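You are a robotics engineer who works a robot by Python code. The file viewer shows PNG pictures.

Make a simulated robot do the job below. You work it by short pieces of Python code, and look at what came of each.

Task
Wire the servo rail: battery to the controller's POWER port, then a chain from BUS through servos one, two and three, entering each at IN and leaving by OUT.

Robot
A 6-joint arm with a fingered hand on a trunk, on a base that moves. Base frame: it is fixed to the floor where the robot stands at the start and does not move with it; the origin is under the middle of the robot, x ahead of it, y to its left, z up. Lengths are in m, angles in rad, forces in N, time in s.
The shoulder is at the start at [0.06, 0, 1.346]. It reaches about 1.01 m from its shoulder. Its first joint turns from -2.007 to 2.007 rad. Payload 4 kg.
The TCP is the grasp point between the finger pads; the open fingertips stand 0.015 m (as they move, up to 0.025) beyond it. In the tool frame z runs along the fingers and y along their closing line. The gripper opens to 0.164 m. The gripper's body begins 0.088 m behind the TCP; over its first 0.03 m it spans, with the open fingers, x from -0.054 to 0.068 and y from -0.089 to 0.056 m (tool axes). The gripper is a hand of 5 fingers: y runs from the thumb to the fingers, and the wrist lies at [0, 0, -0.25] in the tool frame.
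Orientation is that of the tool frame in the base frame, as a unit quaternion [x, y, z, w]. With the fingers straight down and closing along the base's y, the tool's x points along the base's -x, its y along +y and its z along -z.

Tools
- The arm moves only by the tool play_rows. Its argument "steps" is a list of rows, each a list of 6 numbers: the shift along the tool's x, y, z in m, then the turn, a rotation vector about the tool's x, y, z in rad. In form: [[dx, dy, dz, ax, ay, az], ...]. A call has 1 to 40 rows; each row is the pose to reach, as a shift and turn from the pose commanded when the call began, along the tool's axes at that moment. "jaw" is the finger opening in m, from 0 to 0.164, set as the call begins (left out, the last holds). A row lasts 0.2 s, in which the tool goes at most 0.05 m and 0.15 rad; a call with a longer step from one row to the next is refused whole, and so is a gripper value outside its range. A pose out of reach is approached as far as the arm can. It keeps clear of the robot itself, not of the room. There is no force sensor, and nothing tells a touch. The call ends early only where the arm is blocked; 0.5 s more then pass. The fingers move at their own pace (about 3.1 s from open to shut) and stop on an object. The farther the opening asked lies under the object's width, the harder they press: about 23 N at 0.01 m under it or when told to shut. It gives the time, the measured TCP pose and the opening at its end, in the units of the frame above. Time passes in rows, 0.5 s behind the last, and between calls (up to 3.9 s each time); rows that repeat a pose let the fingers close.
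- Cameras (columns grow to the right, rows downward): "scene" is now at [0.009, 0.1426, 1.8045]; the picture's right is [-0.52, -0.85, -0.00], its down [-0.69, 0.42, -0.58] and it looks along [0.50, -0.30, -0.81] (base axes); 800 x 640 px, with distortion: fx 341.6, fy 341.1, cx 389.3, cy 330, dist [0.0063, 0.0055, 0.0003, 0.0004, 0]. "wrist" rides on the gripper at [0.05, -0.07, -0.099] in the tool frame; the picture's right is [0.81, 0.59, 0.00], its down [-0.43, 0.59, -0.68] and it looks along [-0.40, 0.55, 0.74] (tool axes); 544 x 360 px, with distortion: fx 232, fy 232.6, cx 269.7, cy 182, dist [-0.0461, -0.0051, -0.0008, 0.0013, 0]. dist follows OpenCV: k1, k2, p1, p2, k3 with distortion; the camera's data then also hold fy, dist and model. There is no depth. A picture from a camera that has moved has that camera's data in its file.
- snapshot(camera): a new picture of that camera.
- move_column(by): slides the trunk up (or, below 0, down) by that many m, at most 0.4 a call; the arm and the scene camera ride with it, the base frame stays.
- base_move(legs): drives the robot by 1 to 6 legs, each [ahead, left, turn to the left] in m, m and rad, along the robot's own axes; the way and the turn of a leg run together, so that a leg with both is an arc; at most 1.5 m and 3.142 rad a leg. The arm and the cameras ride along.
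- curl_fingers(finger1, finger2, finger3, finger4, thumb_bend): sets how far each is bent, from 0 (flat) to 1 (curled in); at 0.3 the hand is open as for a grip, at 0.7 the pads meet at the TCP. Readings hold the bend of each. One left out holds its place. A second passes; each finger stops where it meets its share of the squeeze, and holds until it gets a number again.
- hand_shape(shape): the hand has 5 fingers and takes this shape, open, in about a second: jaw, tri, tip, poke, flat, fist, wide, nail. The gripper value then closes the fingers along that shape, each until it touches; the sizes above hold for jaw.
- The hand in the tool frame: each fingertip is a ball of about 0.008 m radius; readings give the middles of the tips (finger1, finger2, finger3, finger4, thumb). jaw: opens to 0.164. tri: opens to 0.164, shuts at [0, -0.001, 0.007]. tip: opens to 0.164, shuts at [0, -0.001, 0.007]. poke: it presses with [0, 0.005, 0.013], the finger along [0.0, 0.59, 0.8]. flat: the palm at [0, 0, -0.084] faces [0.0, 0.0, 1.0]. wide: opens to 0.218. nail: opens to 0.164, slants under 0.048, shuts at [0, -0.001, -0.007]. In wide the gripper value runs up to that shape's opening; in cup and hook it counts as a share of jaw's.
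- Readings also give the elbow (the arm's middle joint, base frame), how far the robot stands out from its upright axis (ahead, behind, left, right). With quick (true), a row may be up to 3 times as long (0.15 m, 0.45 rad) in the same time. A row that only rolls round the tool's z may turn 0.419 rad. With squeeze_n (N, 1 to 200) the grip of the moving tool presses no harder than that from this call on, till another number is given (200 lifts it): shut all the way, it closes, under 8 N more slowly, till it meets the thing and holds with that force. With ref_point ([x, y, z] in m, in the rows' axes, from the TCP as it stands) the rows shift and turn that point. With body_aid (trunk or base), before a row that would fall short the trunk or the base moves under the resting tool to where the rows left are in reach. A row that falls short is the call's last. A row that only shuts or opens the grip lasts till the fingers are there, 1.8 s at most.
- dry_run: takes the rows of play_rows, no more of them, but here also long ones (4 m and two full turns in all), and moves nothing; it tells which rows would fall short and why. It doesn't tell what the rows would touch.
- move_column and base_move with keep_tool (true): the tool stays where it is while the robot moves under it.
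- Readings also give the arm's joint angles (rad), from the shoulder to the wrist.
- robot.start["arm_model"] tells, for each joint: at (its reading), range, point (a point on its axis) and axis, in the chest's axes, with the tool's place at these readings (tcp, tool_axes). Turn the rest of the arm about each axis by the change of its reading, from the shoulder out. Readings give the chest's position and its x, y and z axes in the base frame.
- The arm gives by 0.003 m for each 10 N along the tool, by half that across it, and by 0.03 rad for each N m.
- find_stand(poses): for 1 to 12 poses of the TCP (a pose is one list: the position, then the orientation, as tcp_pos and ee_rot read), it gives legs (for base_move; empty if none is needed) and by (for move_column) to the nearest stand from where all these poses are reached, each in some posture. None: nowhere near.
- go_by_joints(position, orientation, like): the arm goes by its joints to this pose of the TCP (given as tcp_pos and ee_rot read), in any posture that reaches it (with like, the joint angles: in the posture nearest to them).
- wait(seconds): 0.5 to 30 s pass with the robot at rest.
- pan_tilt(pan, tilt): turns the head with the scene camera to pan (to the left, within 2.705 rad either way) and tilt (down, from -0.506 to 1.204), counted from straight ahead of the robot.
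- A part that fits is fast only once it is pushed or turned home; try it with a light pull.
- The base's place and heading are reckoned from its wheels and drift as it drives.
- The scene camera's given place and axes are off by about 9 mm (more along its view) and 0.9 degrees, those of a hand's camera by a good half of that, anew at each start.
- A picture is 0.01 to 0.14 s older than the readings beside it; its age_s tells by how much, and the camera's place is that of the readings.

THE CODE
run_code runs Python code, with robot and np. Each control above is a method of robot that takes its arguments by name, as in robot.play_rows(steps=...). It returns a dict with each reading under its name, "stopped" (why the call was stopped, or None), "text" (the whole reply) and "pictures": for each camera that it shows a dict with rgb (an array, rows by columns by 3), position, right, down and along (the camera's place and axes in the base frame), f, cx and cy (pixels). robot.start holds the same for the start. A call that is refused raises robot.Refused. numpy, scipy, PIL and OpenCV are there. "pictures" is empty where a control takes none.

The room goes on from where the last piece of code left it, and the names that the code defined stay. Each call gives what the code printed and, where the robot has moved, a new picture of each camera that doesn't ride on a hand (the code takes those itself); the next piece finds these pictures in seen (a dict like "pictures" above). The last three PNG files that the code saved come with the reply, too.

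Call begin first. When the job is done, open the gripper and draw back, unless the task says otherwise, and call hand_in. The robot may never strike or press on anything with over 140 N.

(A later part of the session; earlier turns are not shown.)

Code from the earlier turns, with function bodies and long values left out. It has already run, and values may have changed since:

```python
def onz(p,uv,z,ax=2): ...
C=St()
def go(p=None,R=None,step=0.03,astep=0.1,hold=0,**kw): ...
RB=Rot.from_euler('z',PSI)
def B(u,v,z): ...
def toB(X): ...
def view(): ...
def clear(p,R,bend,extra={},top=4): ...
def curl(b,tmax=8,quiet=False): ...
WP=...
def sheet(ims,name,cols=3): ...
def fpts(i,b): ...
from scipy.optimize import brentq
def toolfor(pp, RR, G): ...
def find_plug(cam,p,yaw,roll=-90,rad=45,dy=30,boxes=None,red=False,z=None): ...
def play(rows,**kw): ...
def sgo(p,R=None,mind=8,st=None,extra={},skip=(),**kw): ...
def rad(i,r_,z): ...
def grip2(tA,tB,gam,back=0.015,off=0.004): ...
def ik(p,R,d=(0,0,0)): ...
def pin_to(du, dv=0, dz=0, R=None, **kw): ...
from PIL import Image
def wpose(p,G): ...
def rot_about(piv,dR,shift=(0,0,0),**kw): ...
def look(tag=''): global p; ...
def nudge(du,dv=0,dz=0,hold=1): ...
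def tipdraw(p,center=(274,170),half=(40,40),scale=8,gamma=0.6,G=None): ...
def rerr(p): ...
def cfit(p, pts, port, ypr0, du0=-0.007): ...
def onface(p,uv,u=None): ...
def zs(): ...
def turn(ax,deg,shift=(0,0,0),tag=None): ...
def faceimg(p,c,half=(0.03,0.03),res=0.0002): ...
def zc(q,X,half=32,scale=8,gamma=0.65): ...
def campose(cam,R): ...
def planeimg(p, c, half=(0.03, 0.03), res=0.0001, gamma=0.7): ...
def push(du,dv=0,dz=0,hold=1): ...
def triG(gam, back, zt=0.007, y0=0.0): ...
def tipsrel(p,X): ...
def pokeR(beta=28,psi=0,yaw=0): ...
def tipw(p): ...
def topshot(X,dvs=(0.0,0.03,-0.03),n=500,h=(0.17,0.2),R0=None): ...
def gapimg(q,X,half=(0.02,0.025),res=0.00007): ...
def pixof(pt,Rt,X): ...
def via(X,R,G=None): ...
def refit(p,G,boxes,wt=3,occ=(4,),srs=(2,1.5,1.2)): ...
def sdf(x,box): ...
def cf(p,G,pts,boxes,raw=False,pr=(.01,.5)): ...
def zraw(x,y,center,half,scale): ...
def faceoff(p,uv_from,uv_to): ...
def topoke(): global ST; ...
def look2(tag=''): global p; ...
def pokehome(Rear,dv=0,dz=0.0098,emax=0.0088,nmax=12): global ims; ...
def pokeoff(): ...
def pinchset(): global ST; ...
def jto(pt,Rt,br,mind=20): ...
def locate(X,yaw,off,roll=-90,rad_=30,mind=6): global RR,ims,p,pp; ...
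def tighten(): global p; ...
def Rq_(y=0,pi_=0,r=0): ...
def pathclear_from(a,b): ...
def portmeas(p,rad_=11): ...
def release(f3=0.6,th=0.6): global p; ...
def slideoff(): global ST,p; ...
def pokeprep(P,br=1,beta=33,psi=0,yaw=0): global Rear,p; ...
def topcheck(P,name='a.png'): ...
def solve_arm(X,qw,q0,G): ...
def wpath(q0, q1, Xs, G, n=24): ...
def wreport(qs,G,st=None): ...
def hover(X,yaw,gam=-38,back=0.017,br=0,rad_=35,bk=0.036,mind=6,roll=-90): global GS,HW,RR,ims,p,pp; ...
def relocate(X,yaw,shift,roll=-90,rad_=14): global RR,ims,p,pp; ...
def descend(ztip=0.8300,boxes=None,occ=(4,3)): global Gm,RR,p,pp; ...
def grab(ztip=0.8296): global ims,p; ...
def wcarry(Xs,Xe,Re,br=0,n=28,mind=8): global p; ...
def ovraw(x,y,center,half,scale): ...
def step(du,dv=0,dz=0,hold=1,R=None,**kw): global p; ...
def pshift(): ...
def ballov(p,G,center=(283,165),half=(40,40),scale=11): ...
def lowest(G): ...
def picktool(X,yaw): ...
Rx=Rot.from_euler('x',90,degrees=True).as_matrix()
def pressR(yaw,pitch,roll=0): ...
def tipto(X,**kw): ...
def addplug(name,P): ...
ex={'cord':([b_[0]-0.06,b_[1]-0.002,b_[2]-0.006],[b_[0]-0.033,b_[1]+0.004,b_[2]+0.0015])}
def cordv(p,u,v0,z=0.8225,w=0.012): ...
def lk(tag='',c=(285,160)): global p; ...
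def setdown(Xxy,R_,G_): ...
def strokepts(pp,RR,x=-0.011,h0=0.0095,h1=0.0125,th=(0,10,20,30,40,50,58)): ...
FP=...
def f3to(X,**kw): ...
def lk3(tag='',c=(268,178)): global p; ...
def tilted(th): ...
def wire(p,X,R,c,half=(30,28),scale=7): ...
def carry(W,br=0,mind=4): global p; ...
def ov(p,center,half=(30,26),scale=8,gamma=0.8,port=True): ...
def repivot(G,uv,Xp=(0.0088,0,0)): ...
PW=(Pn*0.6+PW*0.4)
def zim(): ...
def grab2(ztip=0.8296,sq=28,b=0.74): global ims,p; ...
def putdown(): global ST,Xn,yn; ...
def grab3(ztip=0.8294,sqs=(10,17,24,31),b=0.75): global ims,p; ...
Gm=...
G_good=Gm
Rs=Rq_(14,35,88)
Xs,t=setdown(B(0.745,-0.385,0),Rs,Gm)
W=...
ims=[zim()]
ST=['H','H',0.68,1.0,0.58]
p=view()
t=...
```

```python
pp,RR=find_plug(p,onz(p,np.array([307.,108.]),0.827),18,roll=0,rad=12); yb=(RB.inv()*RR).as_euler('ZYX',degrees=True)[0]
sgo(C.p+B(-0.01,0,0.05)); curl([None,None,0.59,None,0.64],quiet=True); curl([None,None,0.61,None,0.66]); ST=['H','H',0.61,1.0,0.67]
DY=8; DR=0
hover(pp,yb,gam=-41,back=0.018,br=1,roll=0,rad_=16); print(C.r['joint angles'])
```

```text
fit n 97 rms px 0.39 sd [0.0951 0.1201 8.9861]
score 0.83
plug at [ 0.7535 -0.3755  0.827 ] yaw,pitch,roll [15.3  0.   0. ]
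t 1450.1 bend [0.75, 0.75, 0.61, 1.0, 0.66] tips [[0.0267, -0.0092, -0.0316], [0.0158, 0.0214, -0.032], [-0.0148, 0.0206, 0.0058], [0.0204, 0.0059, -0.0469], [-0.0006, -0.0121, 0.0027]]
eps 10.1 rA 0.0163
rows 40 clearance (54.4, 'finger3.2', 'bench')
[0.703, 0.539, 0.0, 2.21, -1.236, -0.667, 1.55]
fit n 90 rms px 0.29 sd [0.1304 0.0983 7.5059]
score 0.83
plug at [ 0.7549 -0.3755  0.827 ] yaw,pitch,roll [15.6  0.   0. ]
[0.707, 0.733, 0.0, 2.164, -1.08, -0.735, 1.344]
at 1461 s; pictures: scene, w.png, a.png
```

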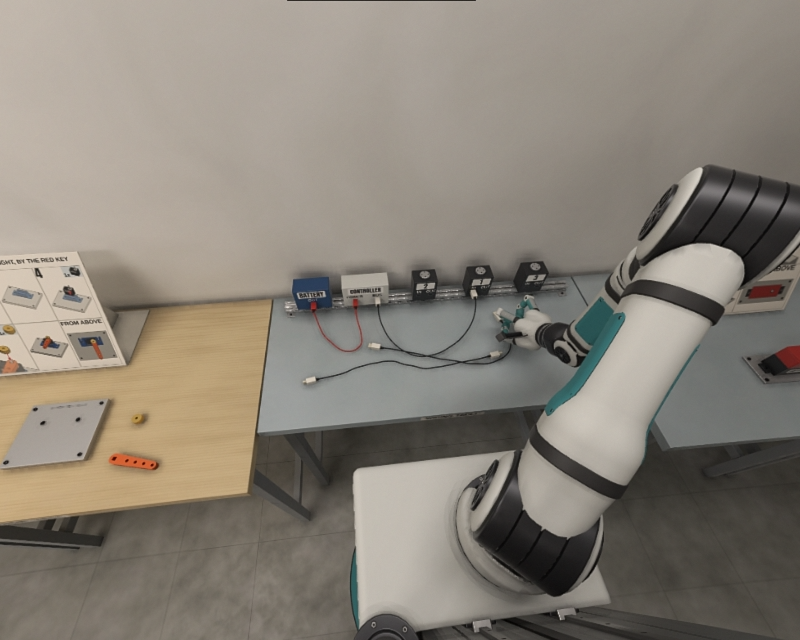

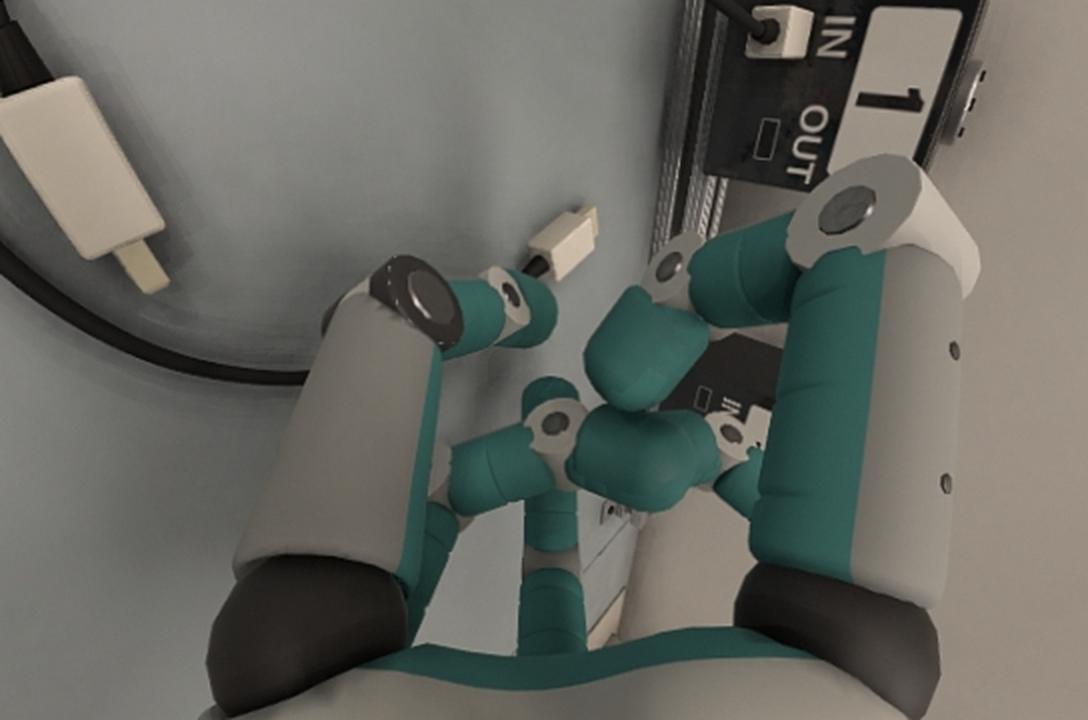

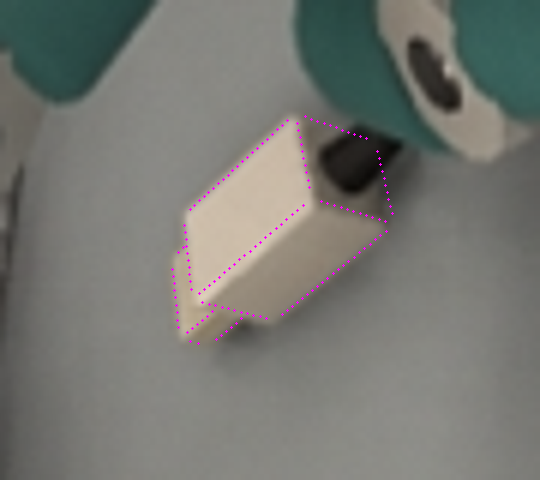

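```python
grab3(0.8292,sqs=(10,16,22,28),b=0.78)
```

```text
sync [ 0.1  1.  -0.6] fits [[0.7532, -0.3729, 0.827], [0.7529, -0.3741, 0.827], [0.7536, -0.3741, 0.827]]
plug at [ 0.7537 -0.3742  0.827 ] yaw,pitch,roll [15.6  0.   0. ]
low t 1464.9 err [-1.3 -2.3  0.7] bend [0.75, 0.75, 0.61, 1.0, 0.66] [-0.0148, 0.0206, 0.0058] [-0.0006, -0.0121, 0.0027]
tips z [0.8304 0.8297]
[[-19.0, -20.5, 2.6], [-20.5, 15.2, 1.8]]
10 [0.75, 0.75, 0.66, 1.0, 0.66] [[-8.8, 13.2, 5.7], [-0.5, -10.8, 2.4]] 25.6
16 [0.75, 0.75, 0.68, 1.0, 0.66] [[-6.5, 11.7, 5.3], [0.3, -11.8, 2.1]] 24.7
22 [0.75, 0.75, 0.69, 1.0, 0.66] [[-5.2, 10.9, 5.1], [0.2, -13.8, 2.6]] 25.4
28 [0.75, 0.75, 0.68, 1.0, 0.66] [[-5.7, 12.5, 5.4], [-0.1, -12.5, 0.5]] 26.1
lifted [0.75, 0.75, 0.68, 1.0, 0.66] [[-4.7, 12.5, 5.6], [-0.2, -13.0, 1.4]] 26.232422686439012
at 1478 s; pictures: scene, b.png, a.png
```

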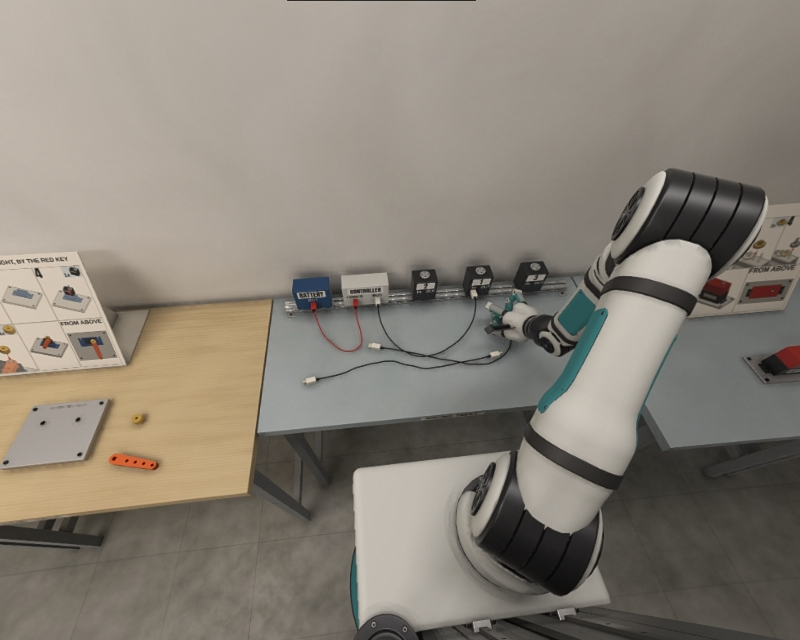

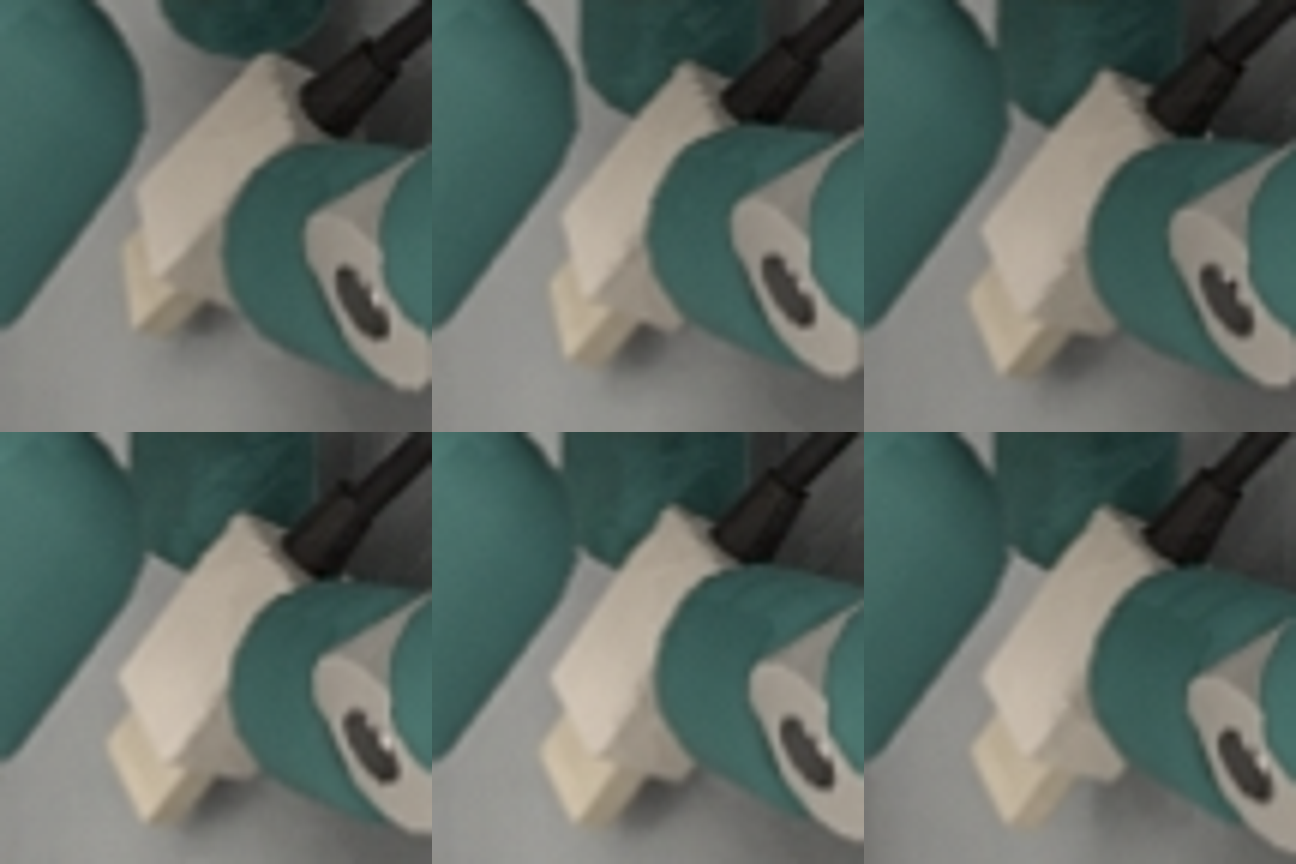

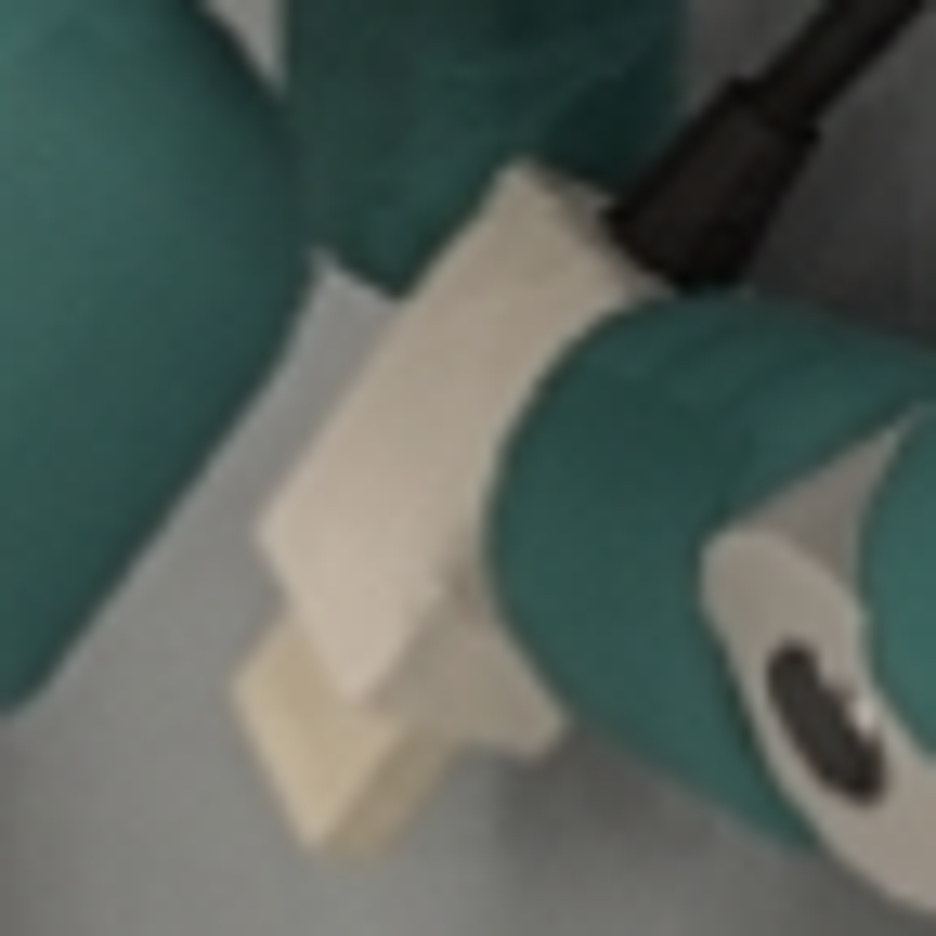

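```python
Gm=cf(p,G_good,[(FP[0],(257,528)),(FP[1],(348,712)),(FP[2],(538,760)),(FP[3],(230,688)),(FP[4],(314,855)),(FP[5],(378,866)),(FP[6],(515,157)),(FP[7],(782,108))],WP)
print(Gm[0]*1e3,Gm[1].round(2)); ST=['H','H',0.68,1.0,0.67]
for R_ in ((0,0,0),(2,1,1)):
    t=toolfor(PW+B(-0.0045,0,0),Rq_(*R_),Gm); print(R_,[q[[4,5,6]].round(2) for q in ik(*t)],clear(*t,ST,extra=ex,top=4))
ims=[zim()]; p0=p
C.r=robot.wait(seconds=3); p=view(); ims.append(zim()); print(p['tips'][[2,4]]*1e3,C.r['bend']); sheet(ims,'a.png',2)
```

```text
res [ 0.2 -0.7  0.2  0.6 -0.7  0.6  0.2 -0.1  0.2  0.2 -0.4 -0.1 -0.7  0.2  0.5 -1.9] sdf [np.float64(7.2), np.float64(6.9)] sd [0.2 0.3 0.6] [1.3 1.2 1.2]
  tip [14.5 -1.2 26.8] ypr [30.2  0.6 -8.5] [[-19.6, -13.3, 3.9], [-19.6, 13.0, 3.9]]
[ 8.3376 -1.2257 20.2845] [[ 0.69  0.17  0.7 ]
 [ 0.   -0.97  0.24]
 [ 0.72 -0.16 -0.67]]
(0, 0, 0) [array([ 2.96,  0.5 , -1.81]), array([-0.18, -0.5 ,  1.33])] [(-6.3, 'thumb_bend.2', 'b_1in'), (-4.6, 'thumb_bend.2', 'p_1in'), (-4.1, 'thumb_bend.1', 'cord'), (5.3, 'finger1.1', 's1')]
(2, 1, 1) [array([ 2.84,  0.47, -1.73]), array([-0.3 , -0.47,  1.41])] [(-5.0, 'thumb_bend.2', 'b_1in'), (-3.5, 'thumb_bend.2', 'p_1in'), (-3.0, 'thumb_bend.1', 'cord'), (5.3, 'finger1.1', 's1')]
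[[ -4.7  12.5   5.6]
 [ -0.6 -11.9   1.1]] [0.75, 0.75, 0.68, 1.0, 0.66]
at 1481 s; pictures: scene, a.png
```

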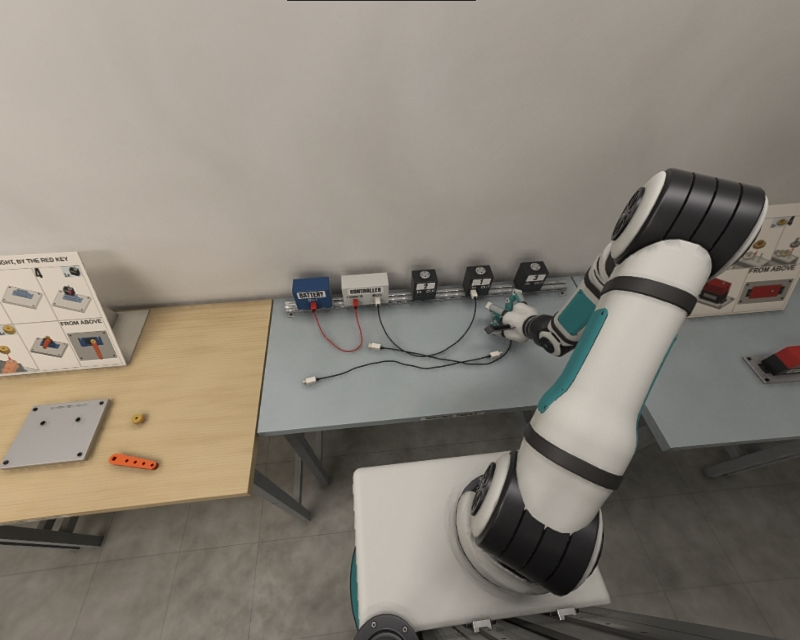

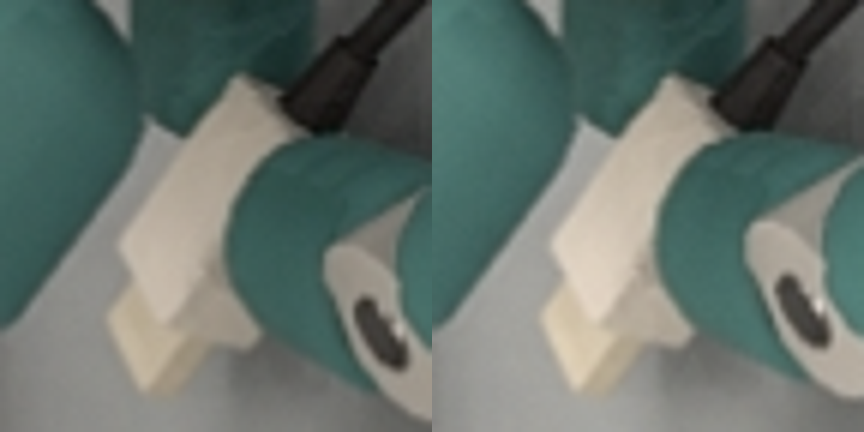

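```python
RI=Rq_(1.5,1,0.5); PW=B(0.8135,-0.3438,0.8705); ims=[]; pref=p
carry([(B(0.76,-0.37,0.868),Rq_(15,2,0)),(B(0.775,-0.353,0.871),RI)],br=1)
pin_to(-0.022,-0.002,0,step=0.006,hold=2); p=view(); print(toB((p['pt']+p['pm'])/2-C.p)*1e3,p['tips'][[2,4]],C.r['joint angles'])
CEN=(295,136); Image.fromarray(ov(p,CEN,(26,26),16,gamma=0.6)).save('b.png'); Image.fromarray(p['rgb']).resize((1088,720),Image.LANCZOS).save('w.png')
```

```text
start [ 0.63  0.79  0.    2.09 -1.01 -0.71  1.34] end [ 0.4   0.64  0.    2.19 -0.31 -0.52  1.38] margins [1.33 0.96 0.37 1.85 0.7  1.41] min|q6| 0.52
[(5.2, 'thumb_bend.2', 'bench'), (24.5, 'thumb_bend.2', 'b_1in')]
carry [[-0.0047, 0.0125, 0.0056], [-0.0006, -0.0119, 0.0011]]
carry [[-0.0047, 0.0125, 0.0056], [-0.0006, -0.0119, 0.0011]]
[-0.9025 -1.0979  0.1902] [[-0.0047  0.0125  0.0056]
 [-0.0007 -0.0128  0.0009]] [0.37, 0.658, 0.0, 2.161, -0.283, -0.504, 1.367]
at 1485 s; pictures: scene, b.png, w.png
```

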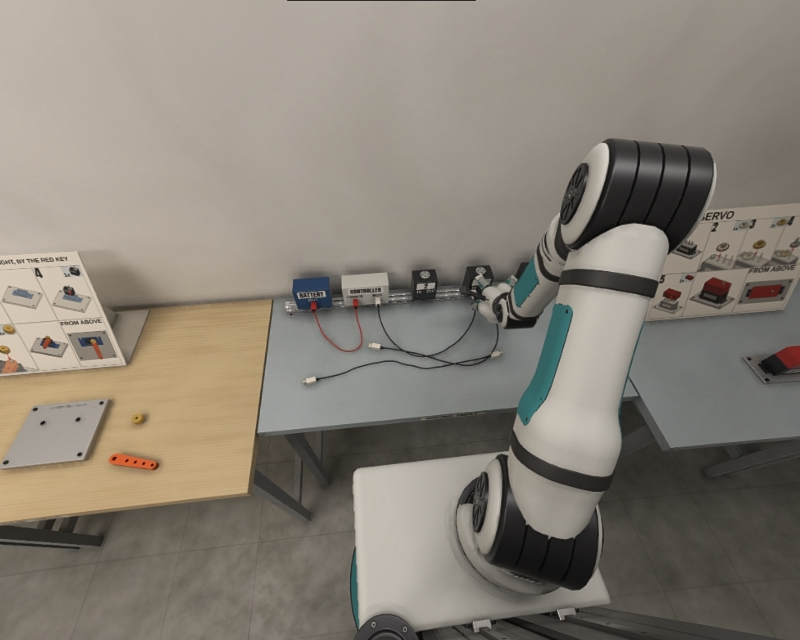

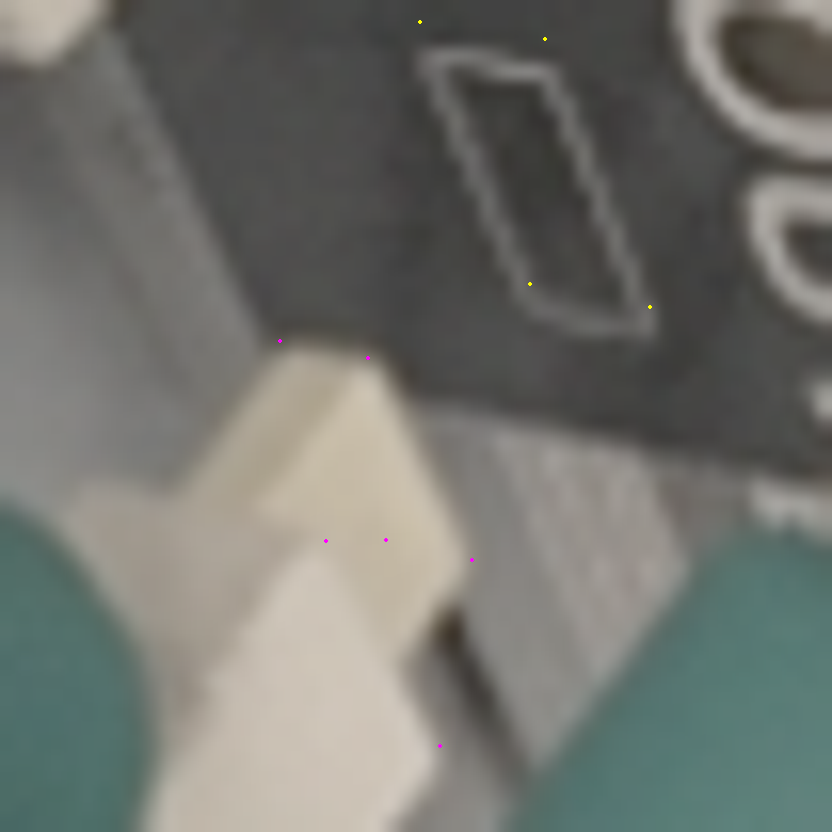

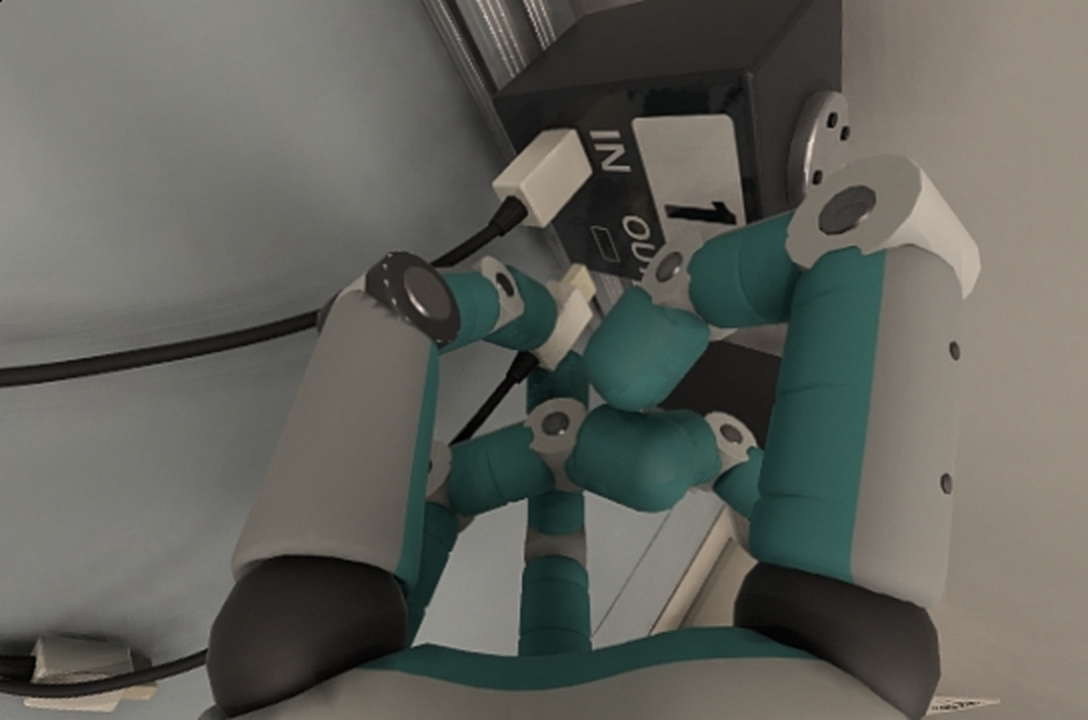

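```python
uv=ovraw(540,192,CEN,(26,26),16); Pn=onface(p,uv,0.8135); print(toB(Pn),toB(PW)); PW=Pn*0.75+PW*0.25
pref=p; SHP=np.array([-0.028,0,0]); CEN=(291,139); ims=[]
step(-16); step(-12.5,hold=2)
Image.fromarray(ov(p,CEN,(20,20),20,gamma=0.6)).save('b.png'); Image.fromarray(ov(p,(262,145),(56,46),8,gamma=0.7,port=False)).save('a.png')
```

```text
[ 0.8135 -0.3452  0.8701] [ 0.8135 -0.3438  0.8705]
(-16, 0, 0) err [-0.8 -1.1 -0.1] tips [[-4.7, 12.5, 5.6], [-0.7, -12.8, 0.9]] shift [0. 0.]
(-12.5, 0, 0) err [-0.5 -1.   0.6] tips [[-4.7, 12.5, 5.6], [-0.7, -12.8, 0.9]] shift [0. 0.]
at 1487 s; pictures: scene, b.png, a.png
```

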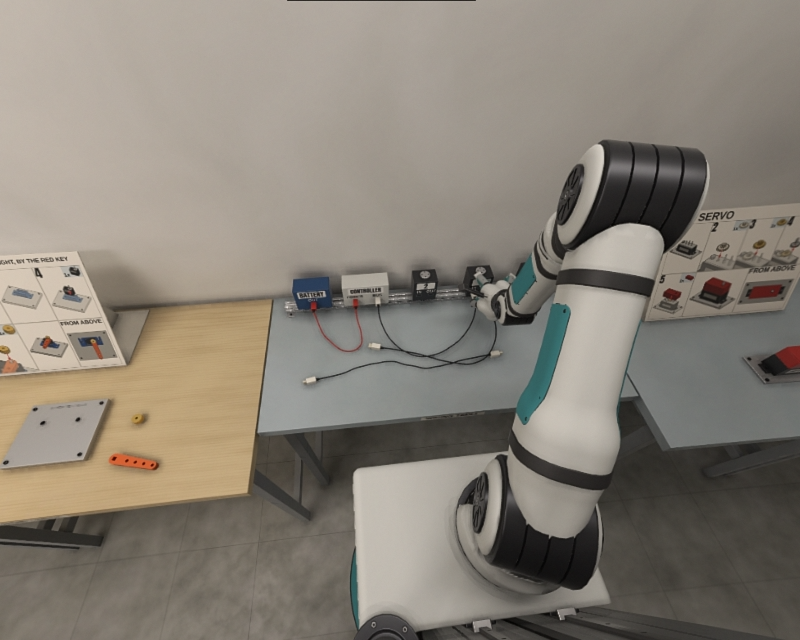

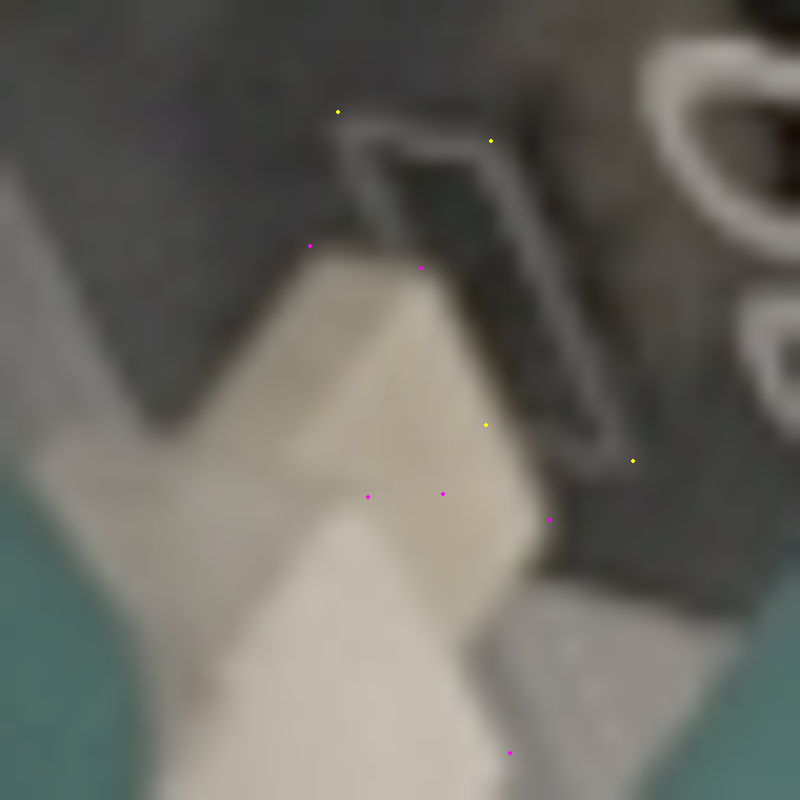

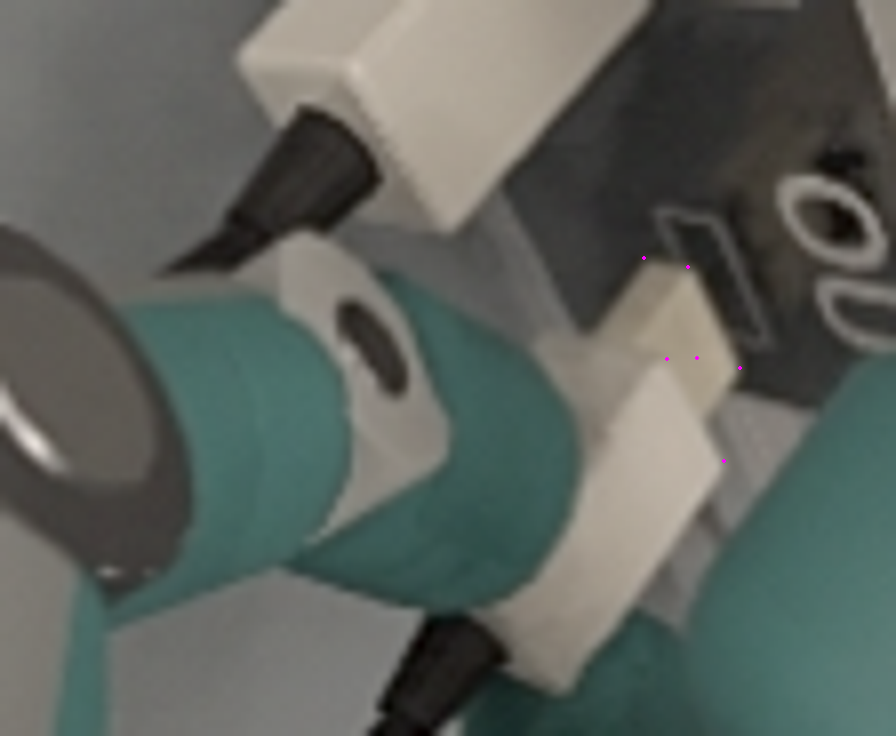

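```python
ims=[]
step(-10.5,-0.2,-1.0); step(-9,-0.2,-1.0)
Image.fromarray(ov(p,CEN,(20,20),20,gamma=0.6,port=False)).save('b.png'); Image.fromarray(ov(p,(262,145),(56,46),8,gamma=0.7,port=False)).save('a.png')
```

```text
(-10.5, -0.2, -1.0) err [-0.7 -0.5  0.3] tips [[-4.7, 12.5, 5.6], [0.2, -11.9, 0.4]] shift [0.2 0. ]
(-9, -0.2, -1.0) err [-1.6 -0.3  0.2] tips [[-4.7, 12.5, 5.6], [0.2, -11.9, 0.4]] shift [0.2 0. ]
at 1488 s; pictures: scene, b.png, a.png
```

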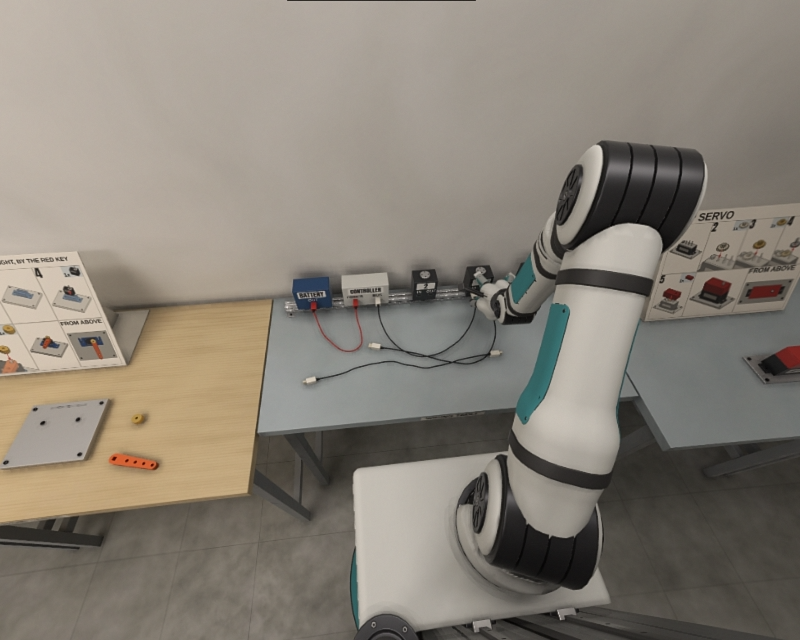

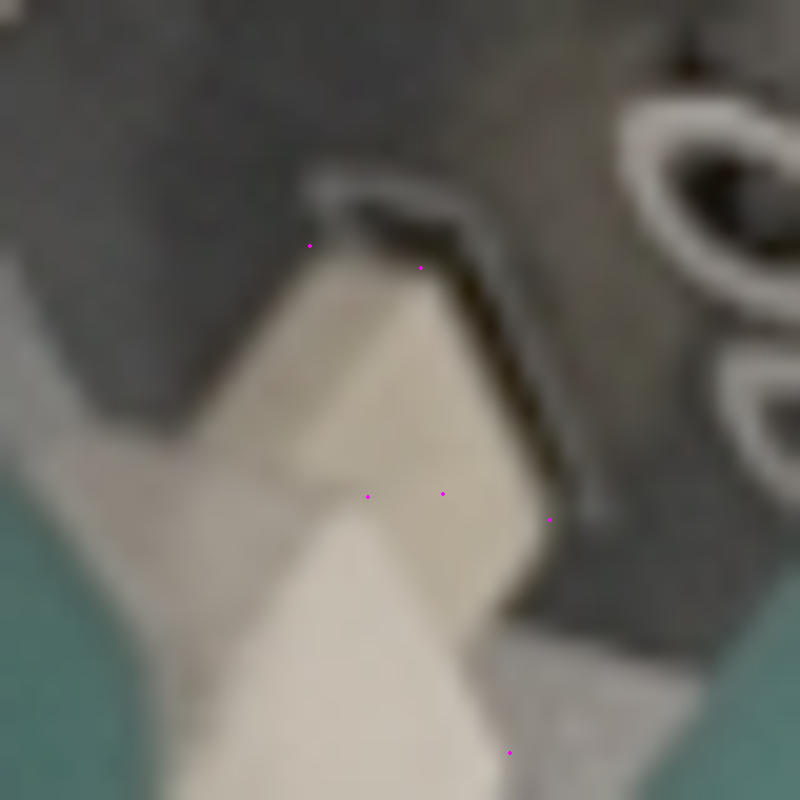

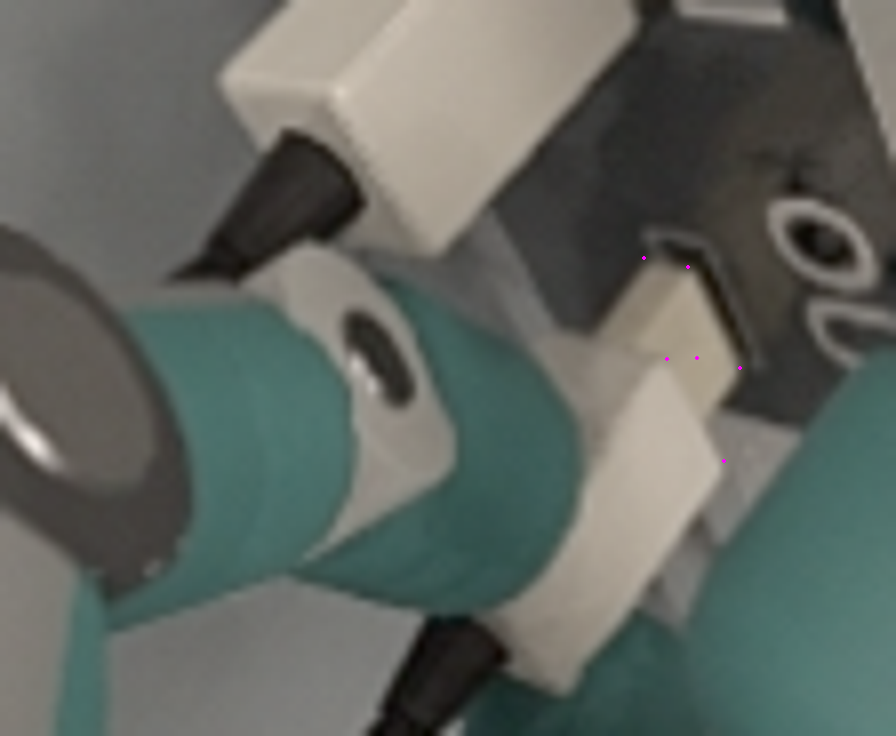

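```python
ims=[]
for du in (-7.6,-6.4,-5.2):
    e=step(du,0.1,-1.0); s=pshift()
    if np.hypot(*s)>1.3: break
Image.fromarray(ov(p,CEN,(20,20),20,gamma=0.6,port=False)).save('b.png'); Image.fromarray(ov(p,(262,145),(56,46),8,gamma=0.7,port=False)).save('a.png'); sheet(ims,'c.png',3)
```

```text
(-7.6, 0.1, -1.0) err [-1.9 -1.2  0.9] tips [[-4.7, 12.5, 5.6], [0.2, -11.9, 0.4]] shift [0.2 0.4]
(-6.4, 0.1, -1.0) err [-1.1  0.1  0.4] tips [[-5.9, 11.5, 5.1], [0.2, -11.9, 0.4]] shift [0.  0.8]
(-5.2, 0.1, -1.0) err [-2.1 -0.8  0.7] tips [[-4.8, 11.9, 4.7], [0.2, -11.9, 0.4]] shift [0.2 0.8]
at 1490 s; pictures: scene, b.png, a.png, c.png
```

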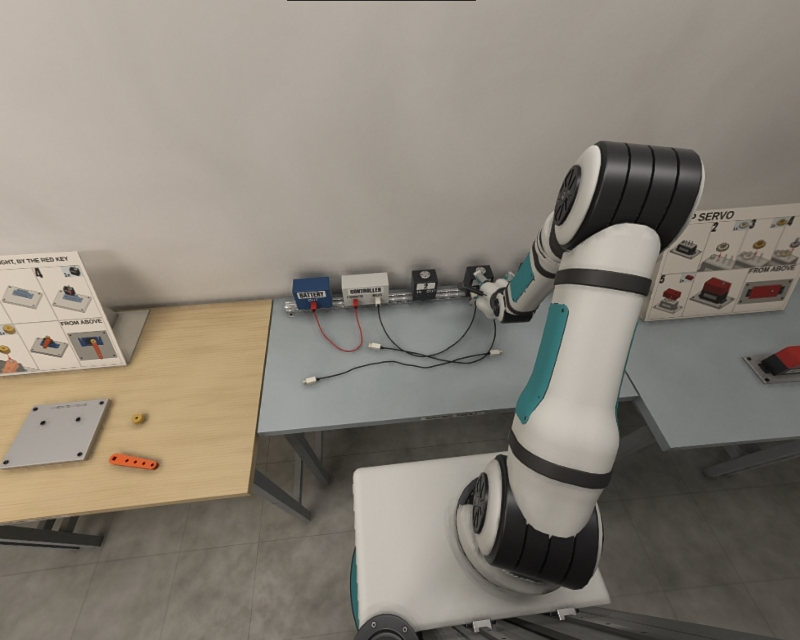

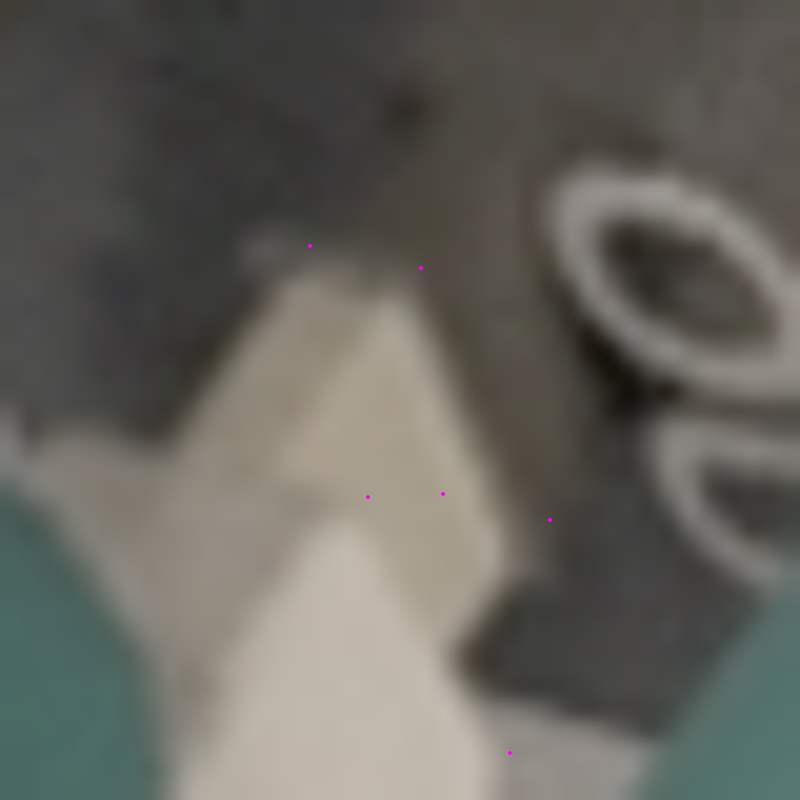

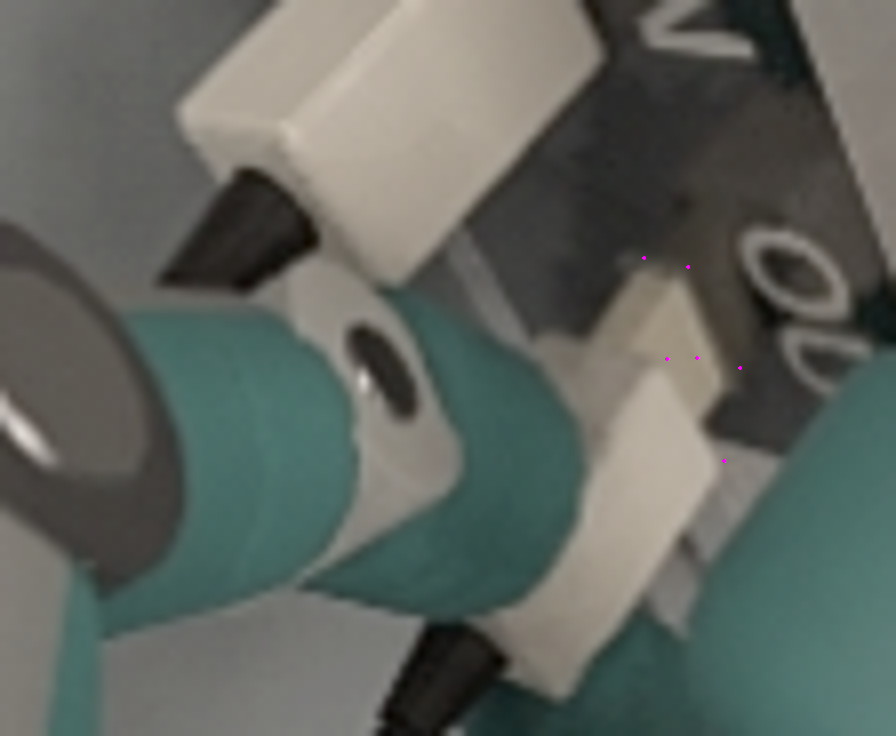

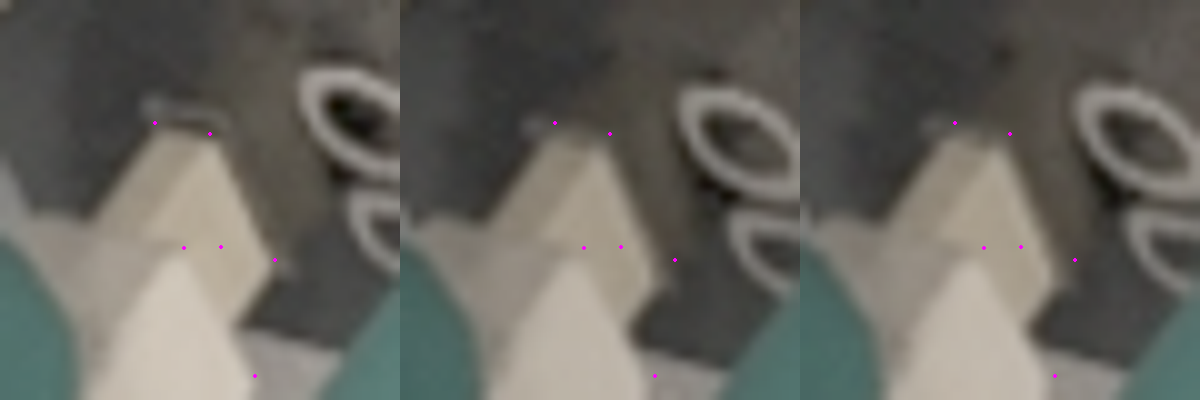

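```python
import inspect
ims=[]
p=view(); ims.append(ov(p,CEN,(20,20),10,gamma=0.6,port=False))
step(-4.0,-0.2,-1.2)
step(-2.8,-0.3,-1.2)
sheet(ims,'a.png',3)
Image.fromarray(ov(p,(262,145),(56,46),8,gamma=0.7,port=False)).save('b.png')
```

```text
(-4.0, -0.2, -1.2) err [-2.7 -0.4  0.1] tips [[-4.8, 11.9, 4.7], [0.2, -11.9, 0.4]] shift [0.2 1.4]
(-2.8, -0.3, -1.2) err [-4.2 -1.1  1.2] tips [[-4.8, 11.9, 4.7], [0.2, -11.9, 0.4]] shift [0.2 2. ]
at 1491 s; pictures: scene, a.png, b.png
```

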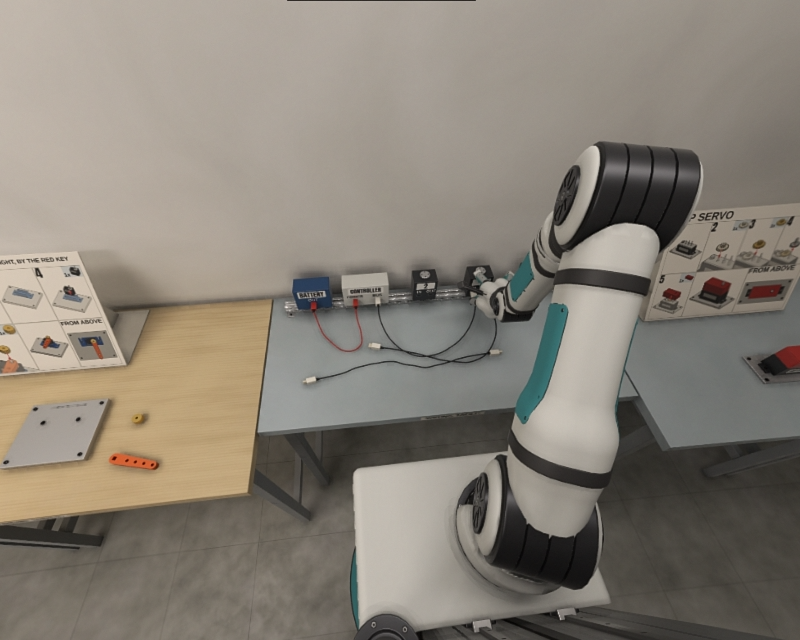

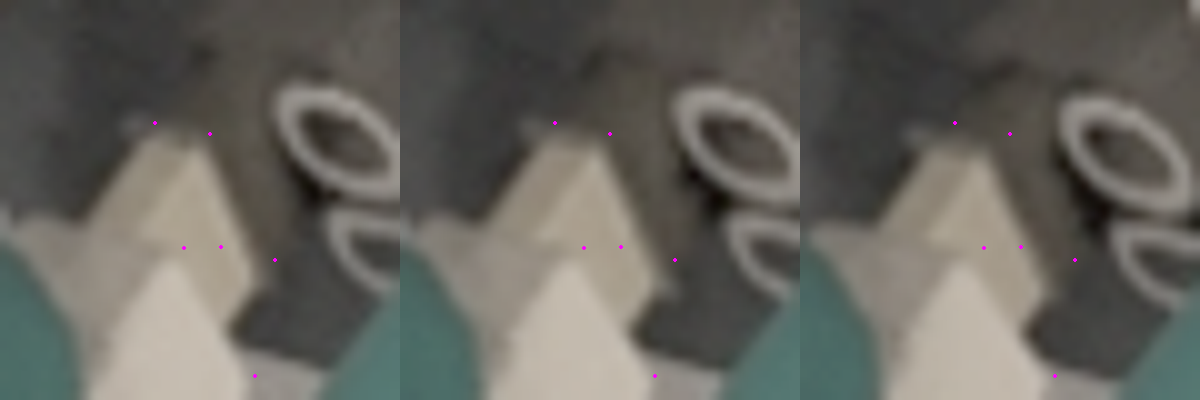

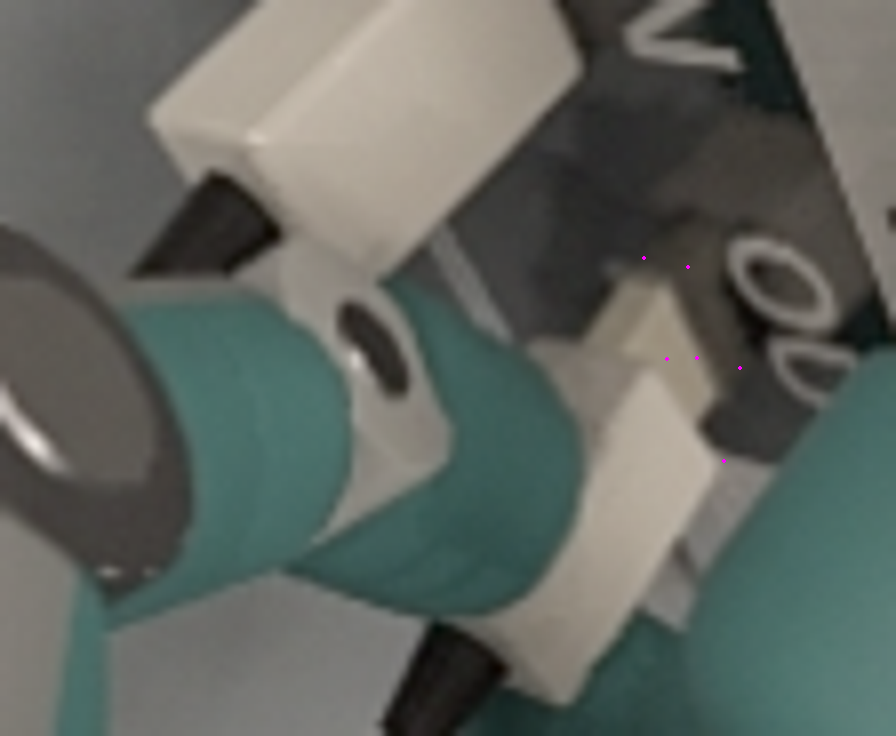

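```python
step(-1.6,-0.3,-1.2)
sheet(ims,'a.png',4)
Image.fromarray(ov(p,(262,145),(56,46),8,gamma=0.7,port=False)).save('b.png')
print(C.r['bend'])
```

```text
(-1.6, -0.3, -1.2) err [-4.2 -0.3  0.1] tips [[-4.8, 11.9, 4.7], [0.2, -11.9, 0.4]] shift [0. 2.]
[0.75, 0.75, 0.68, 1.0, 0.66]
at 1491 s; pictures: scene, a.png, b.png
```

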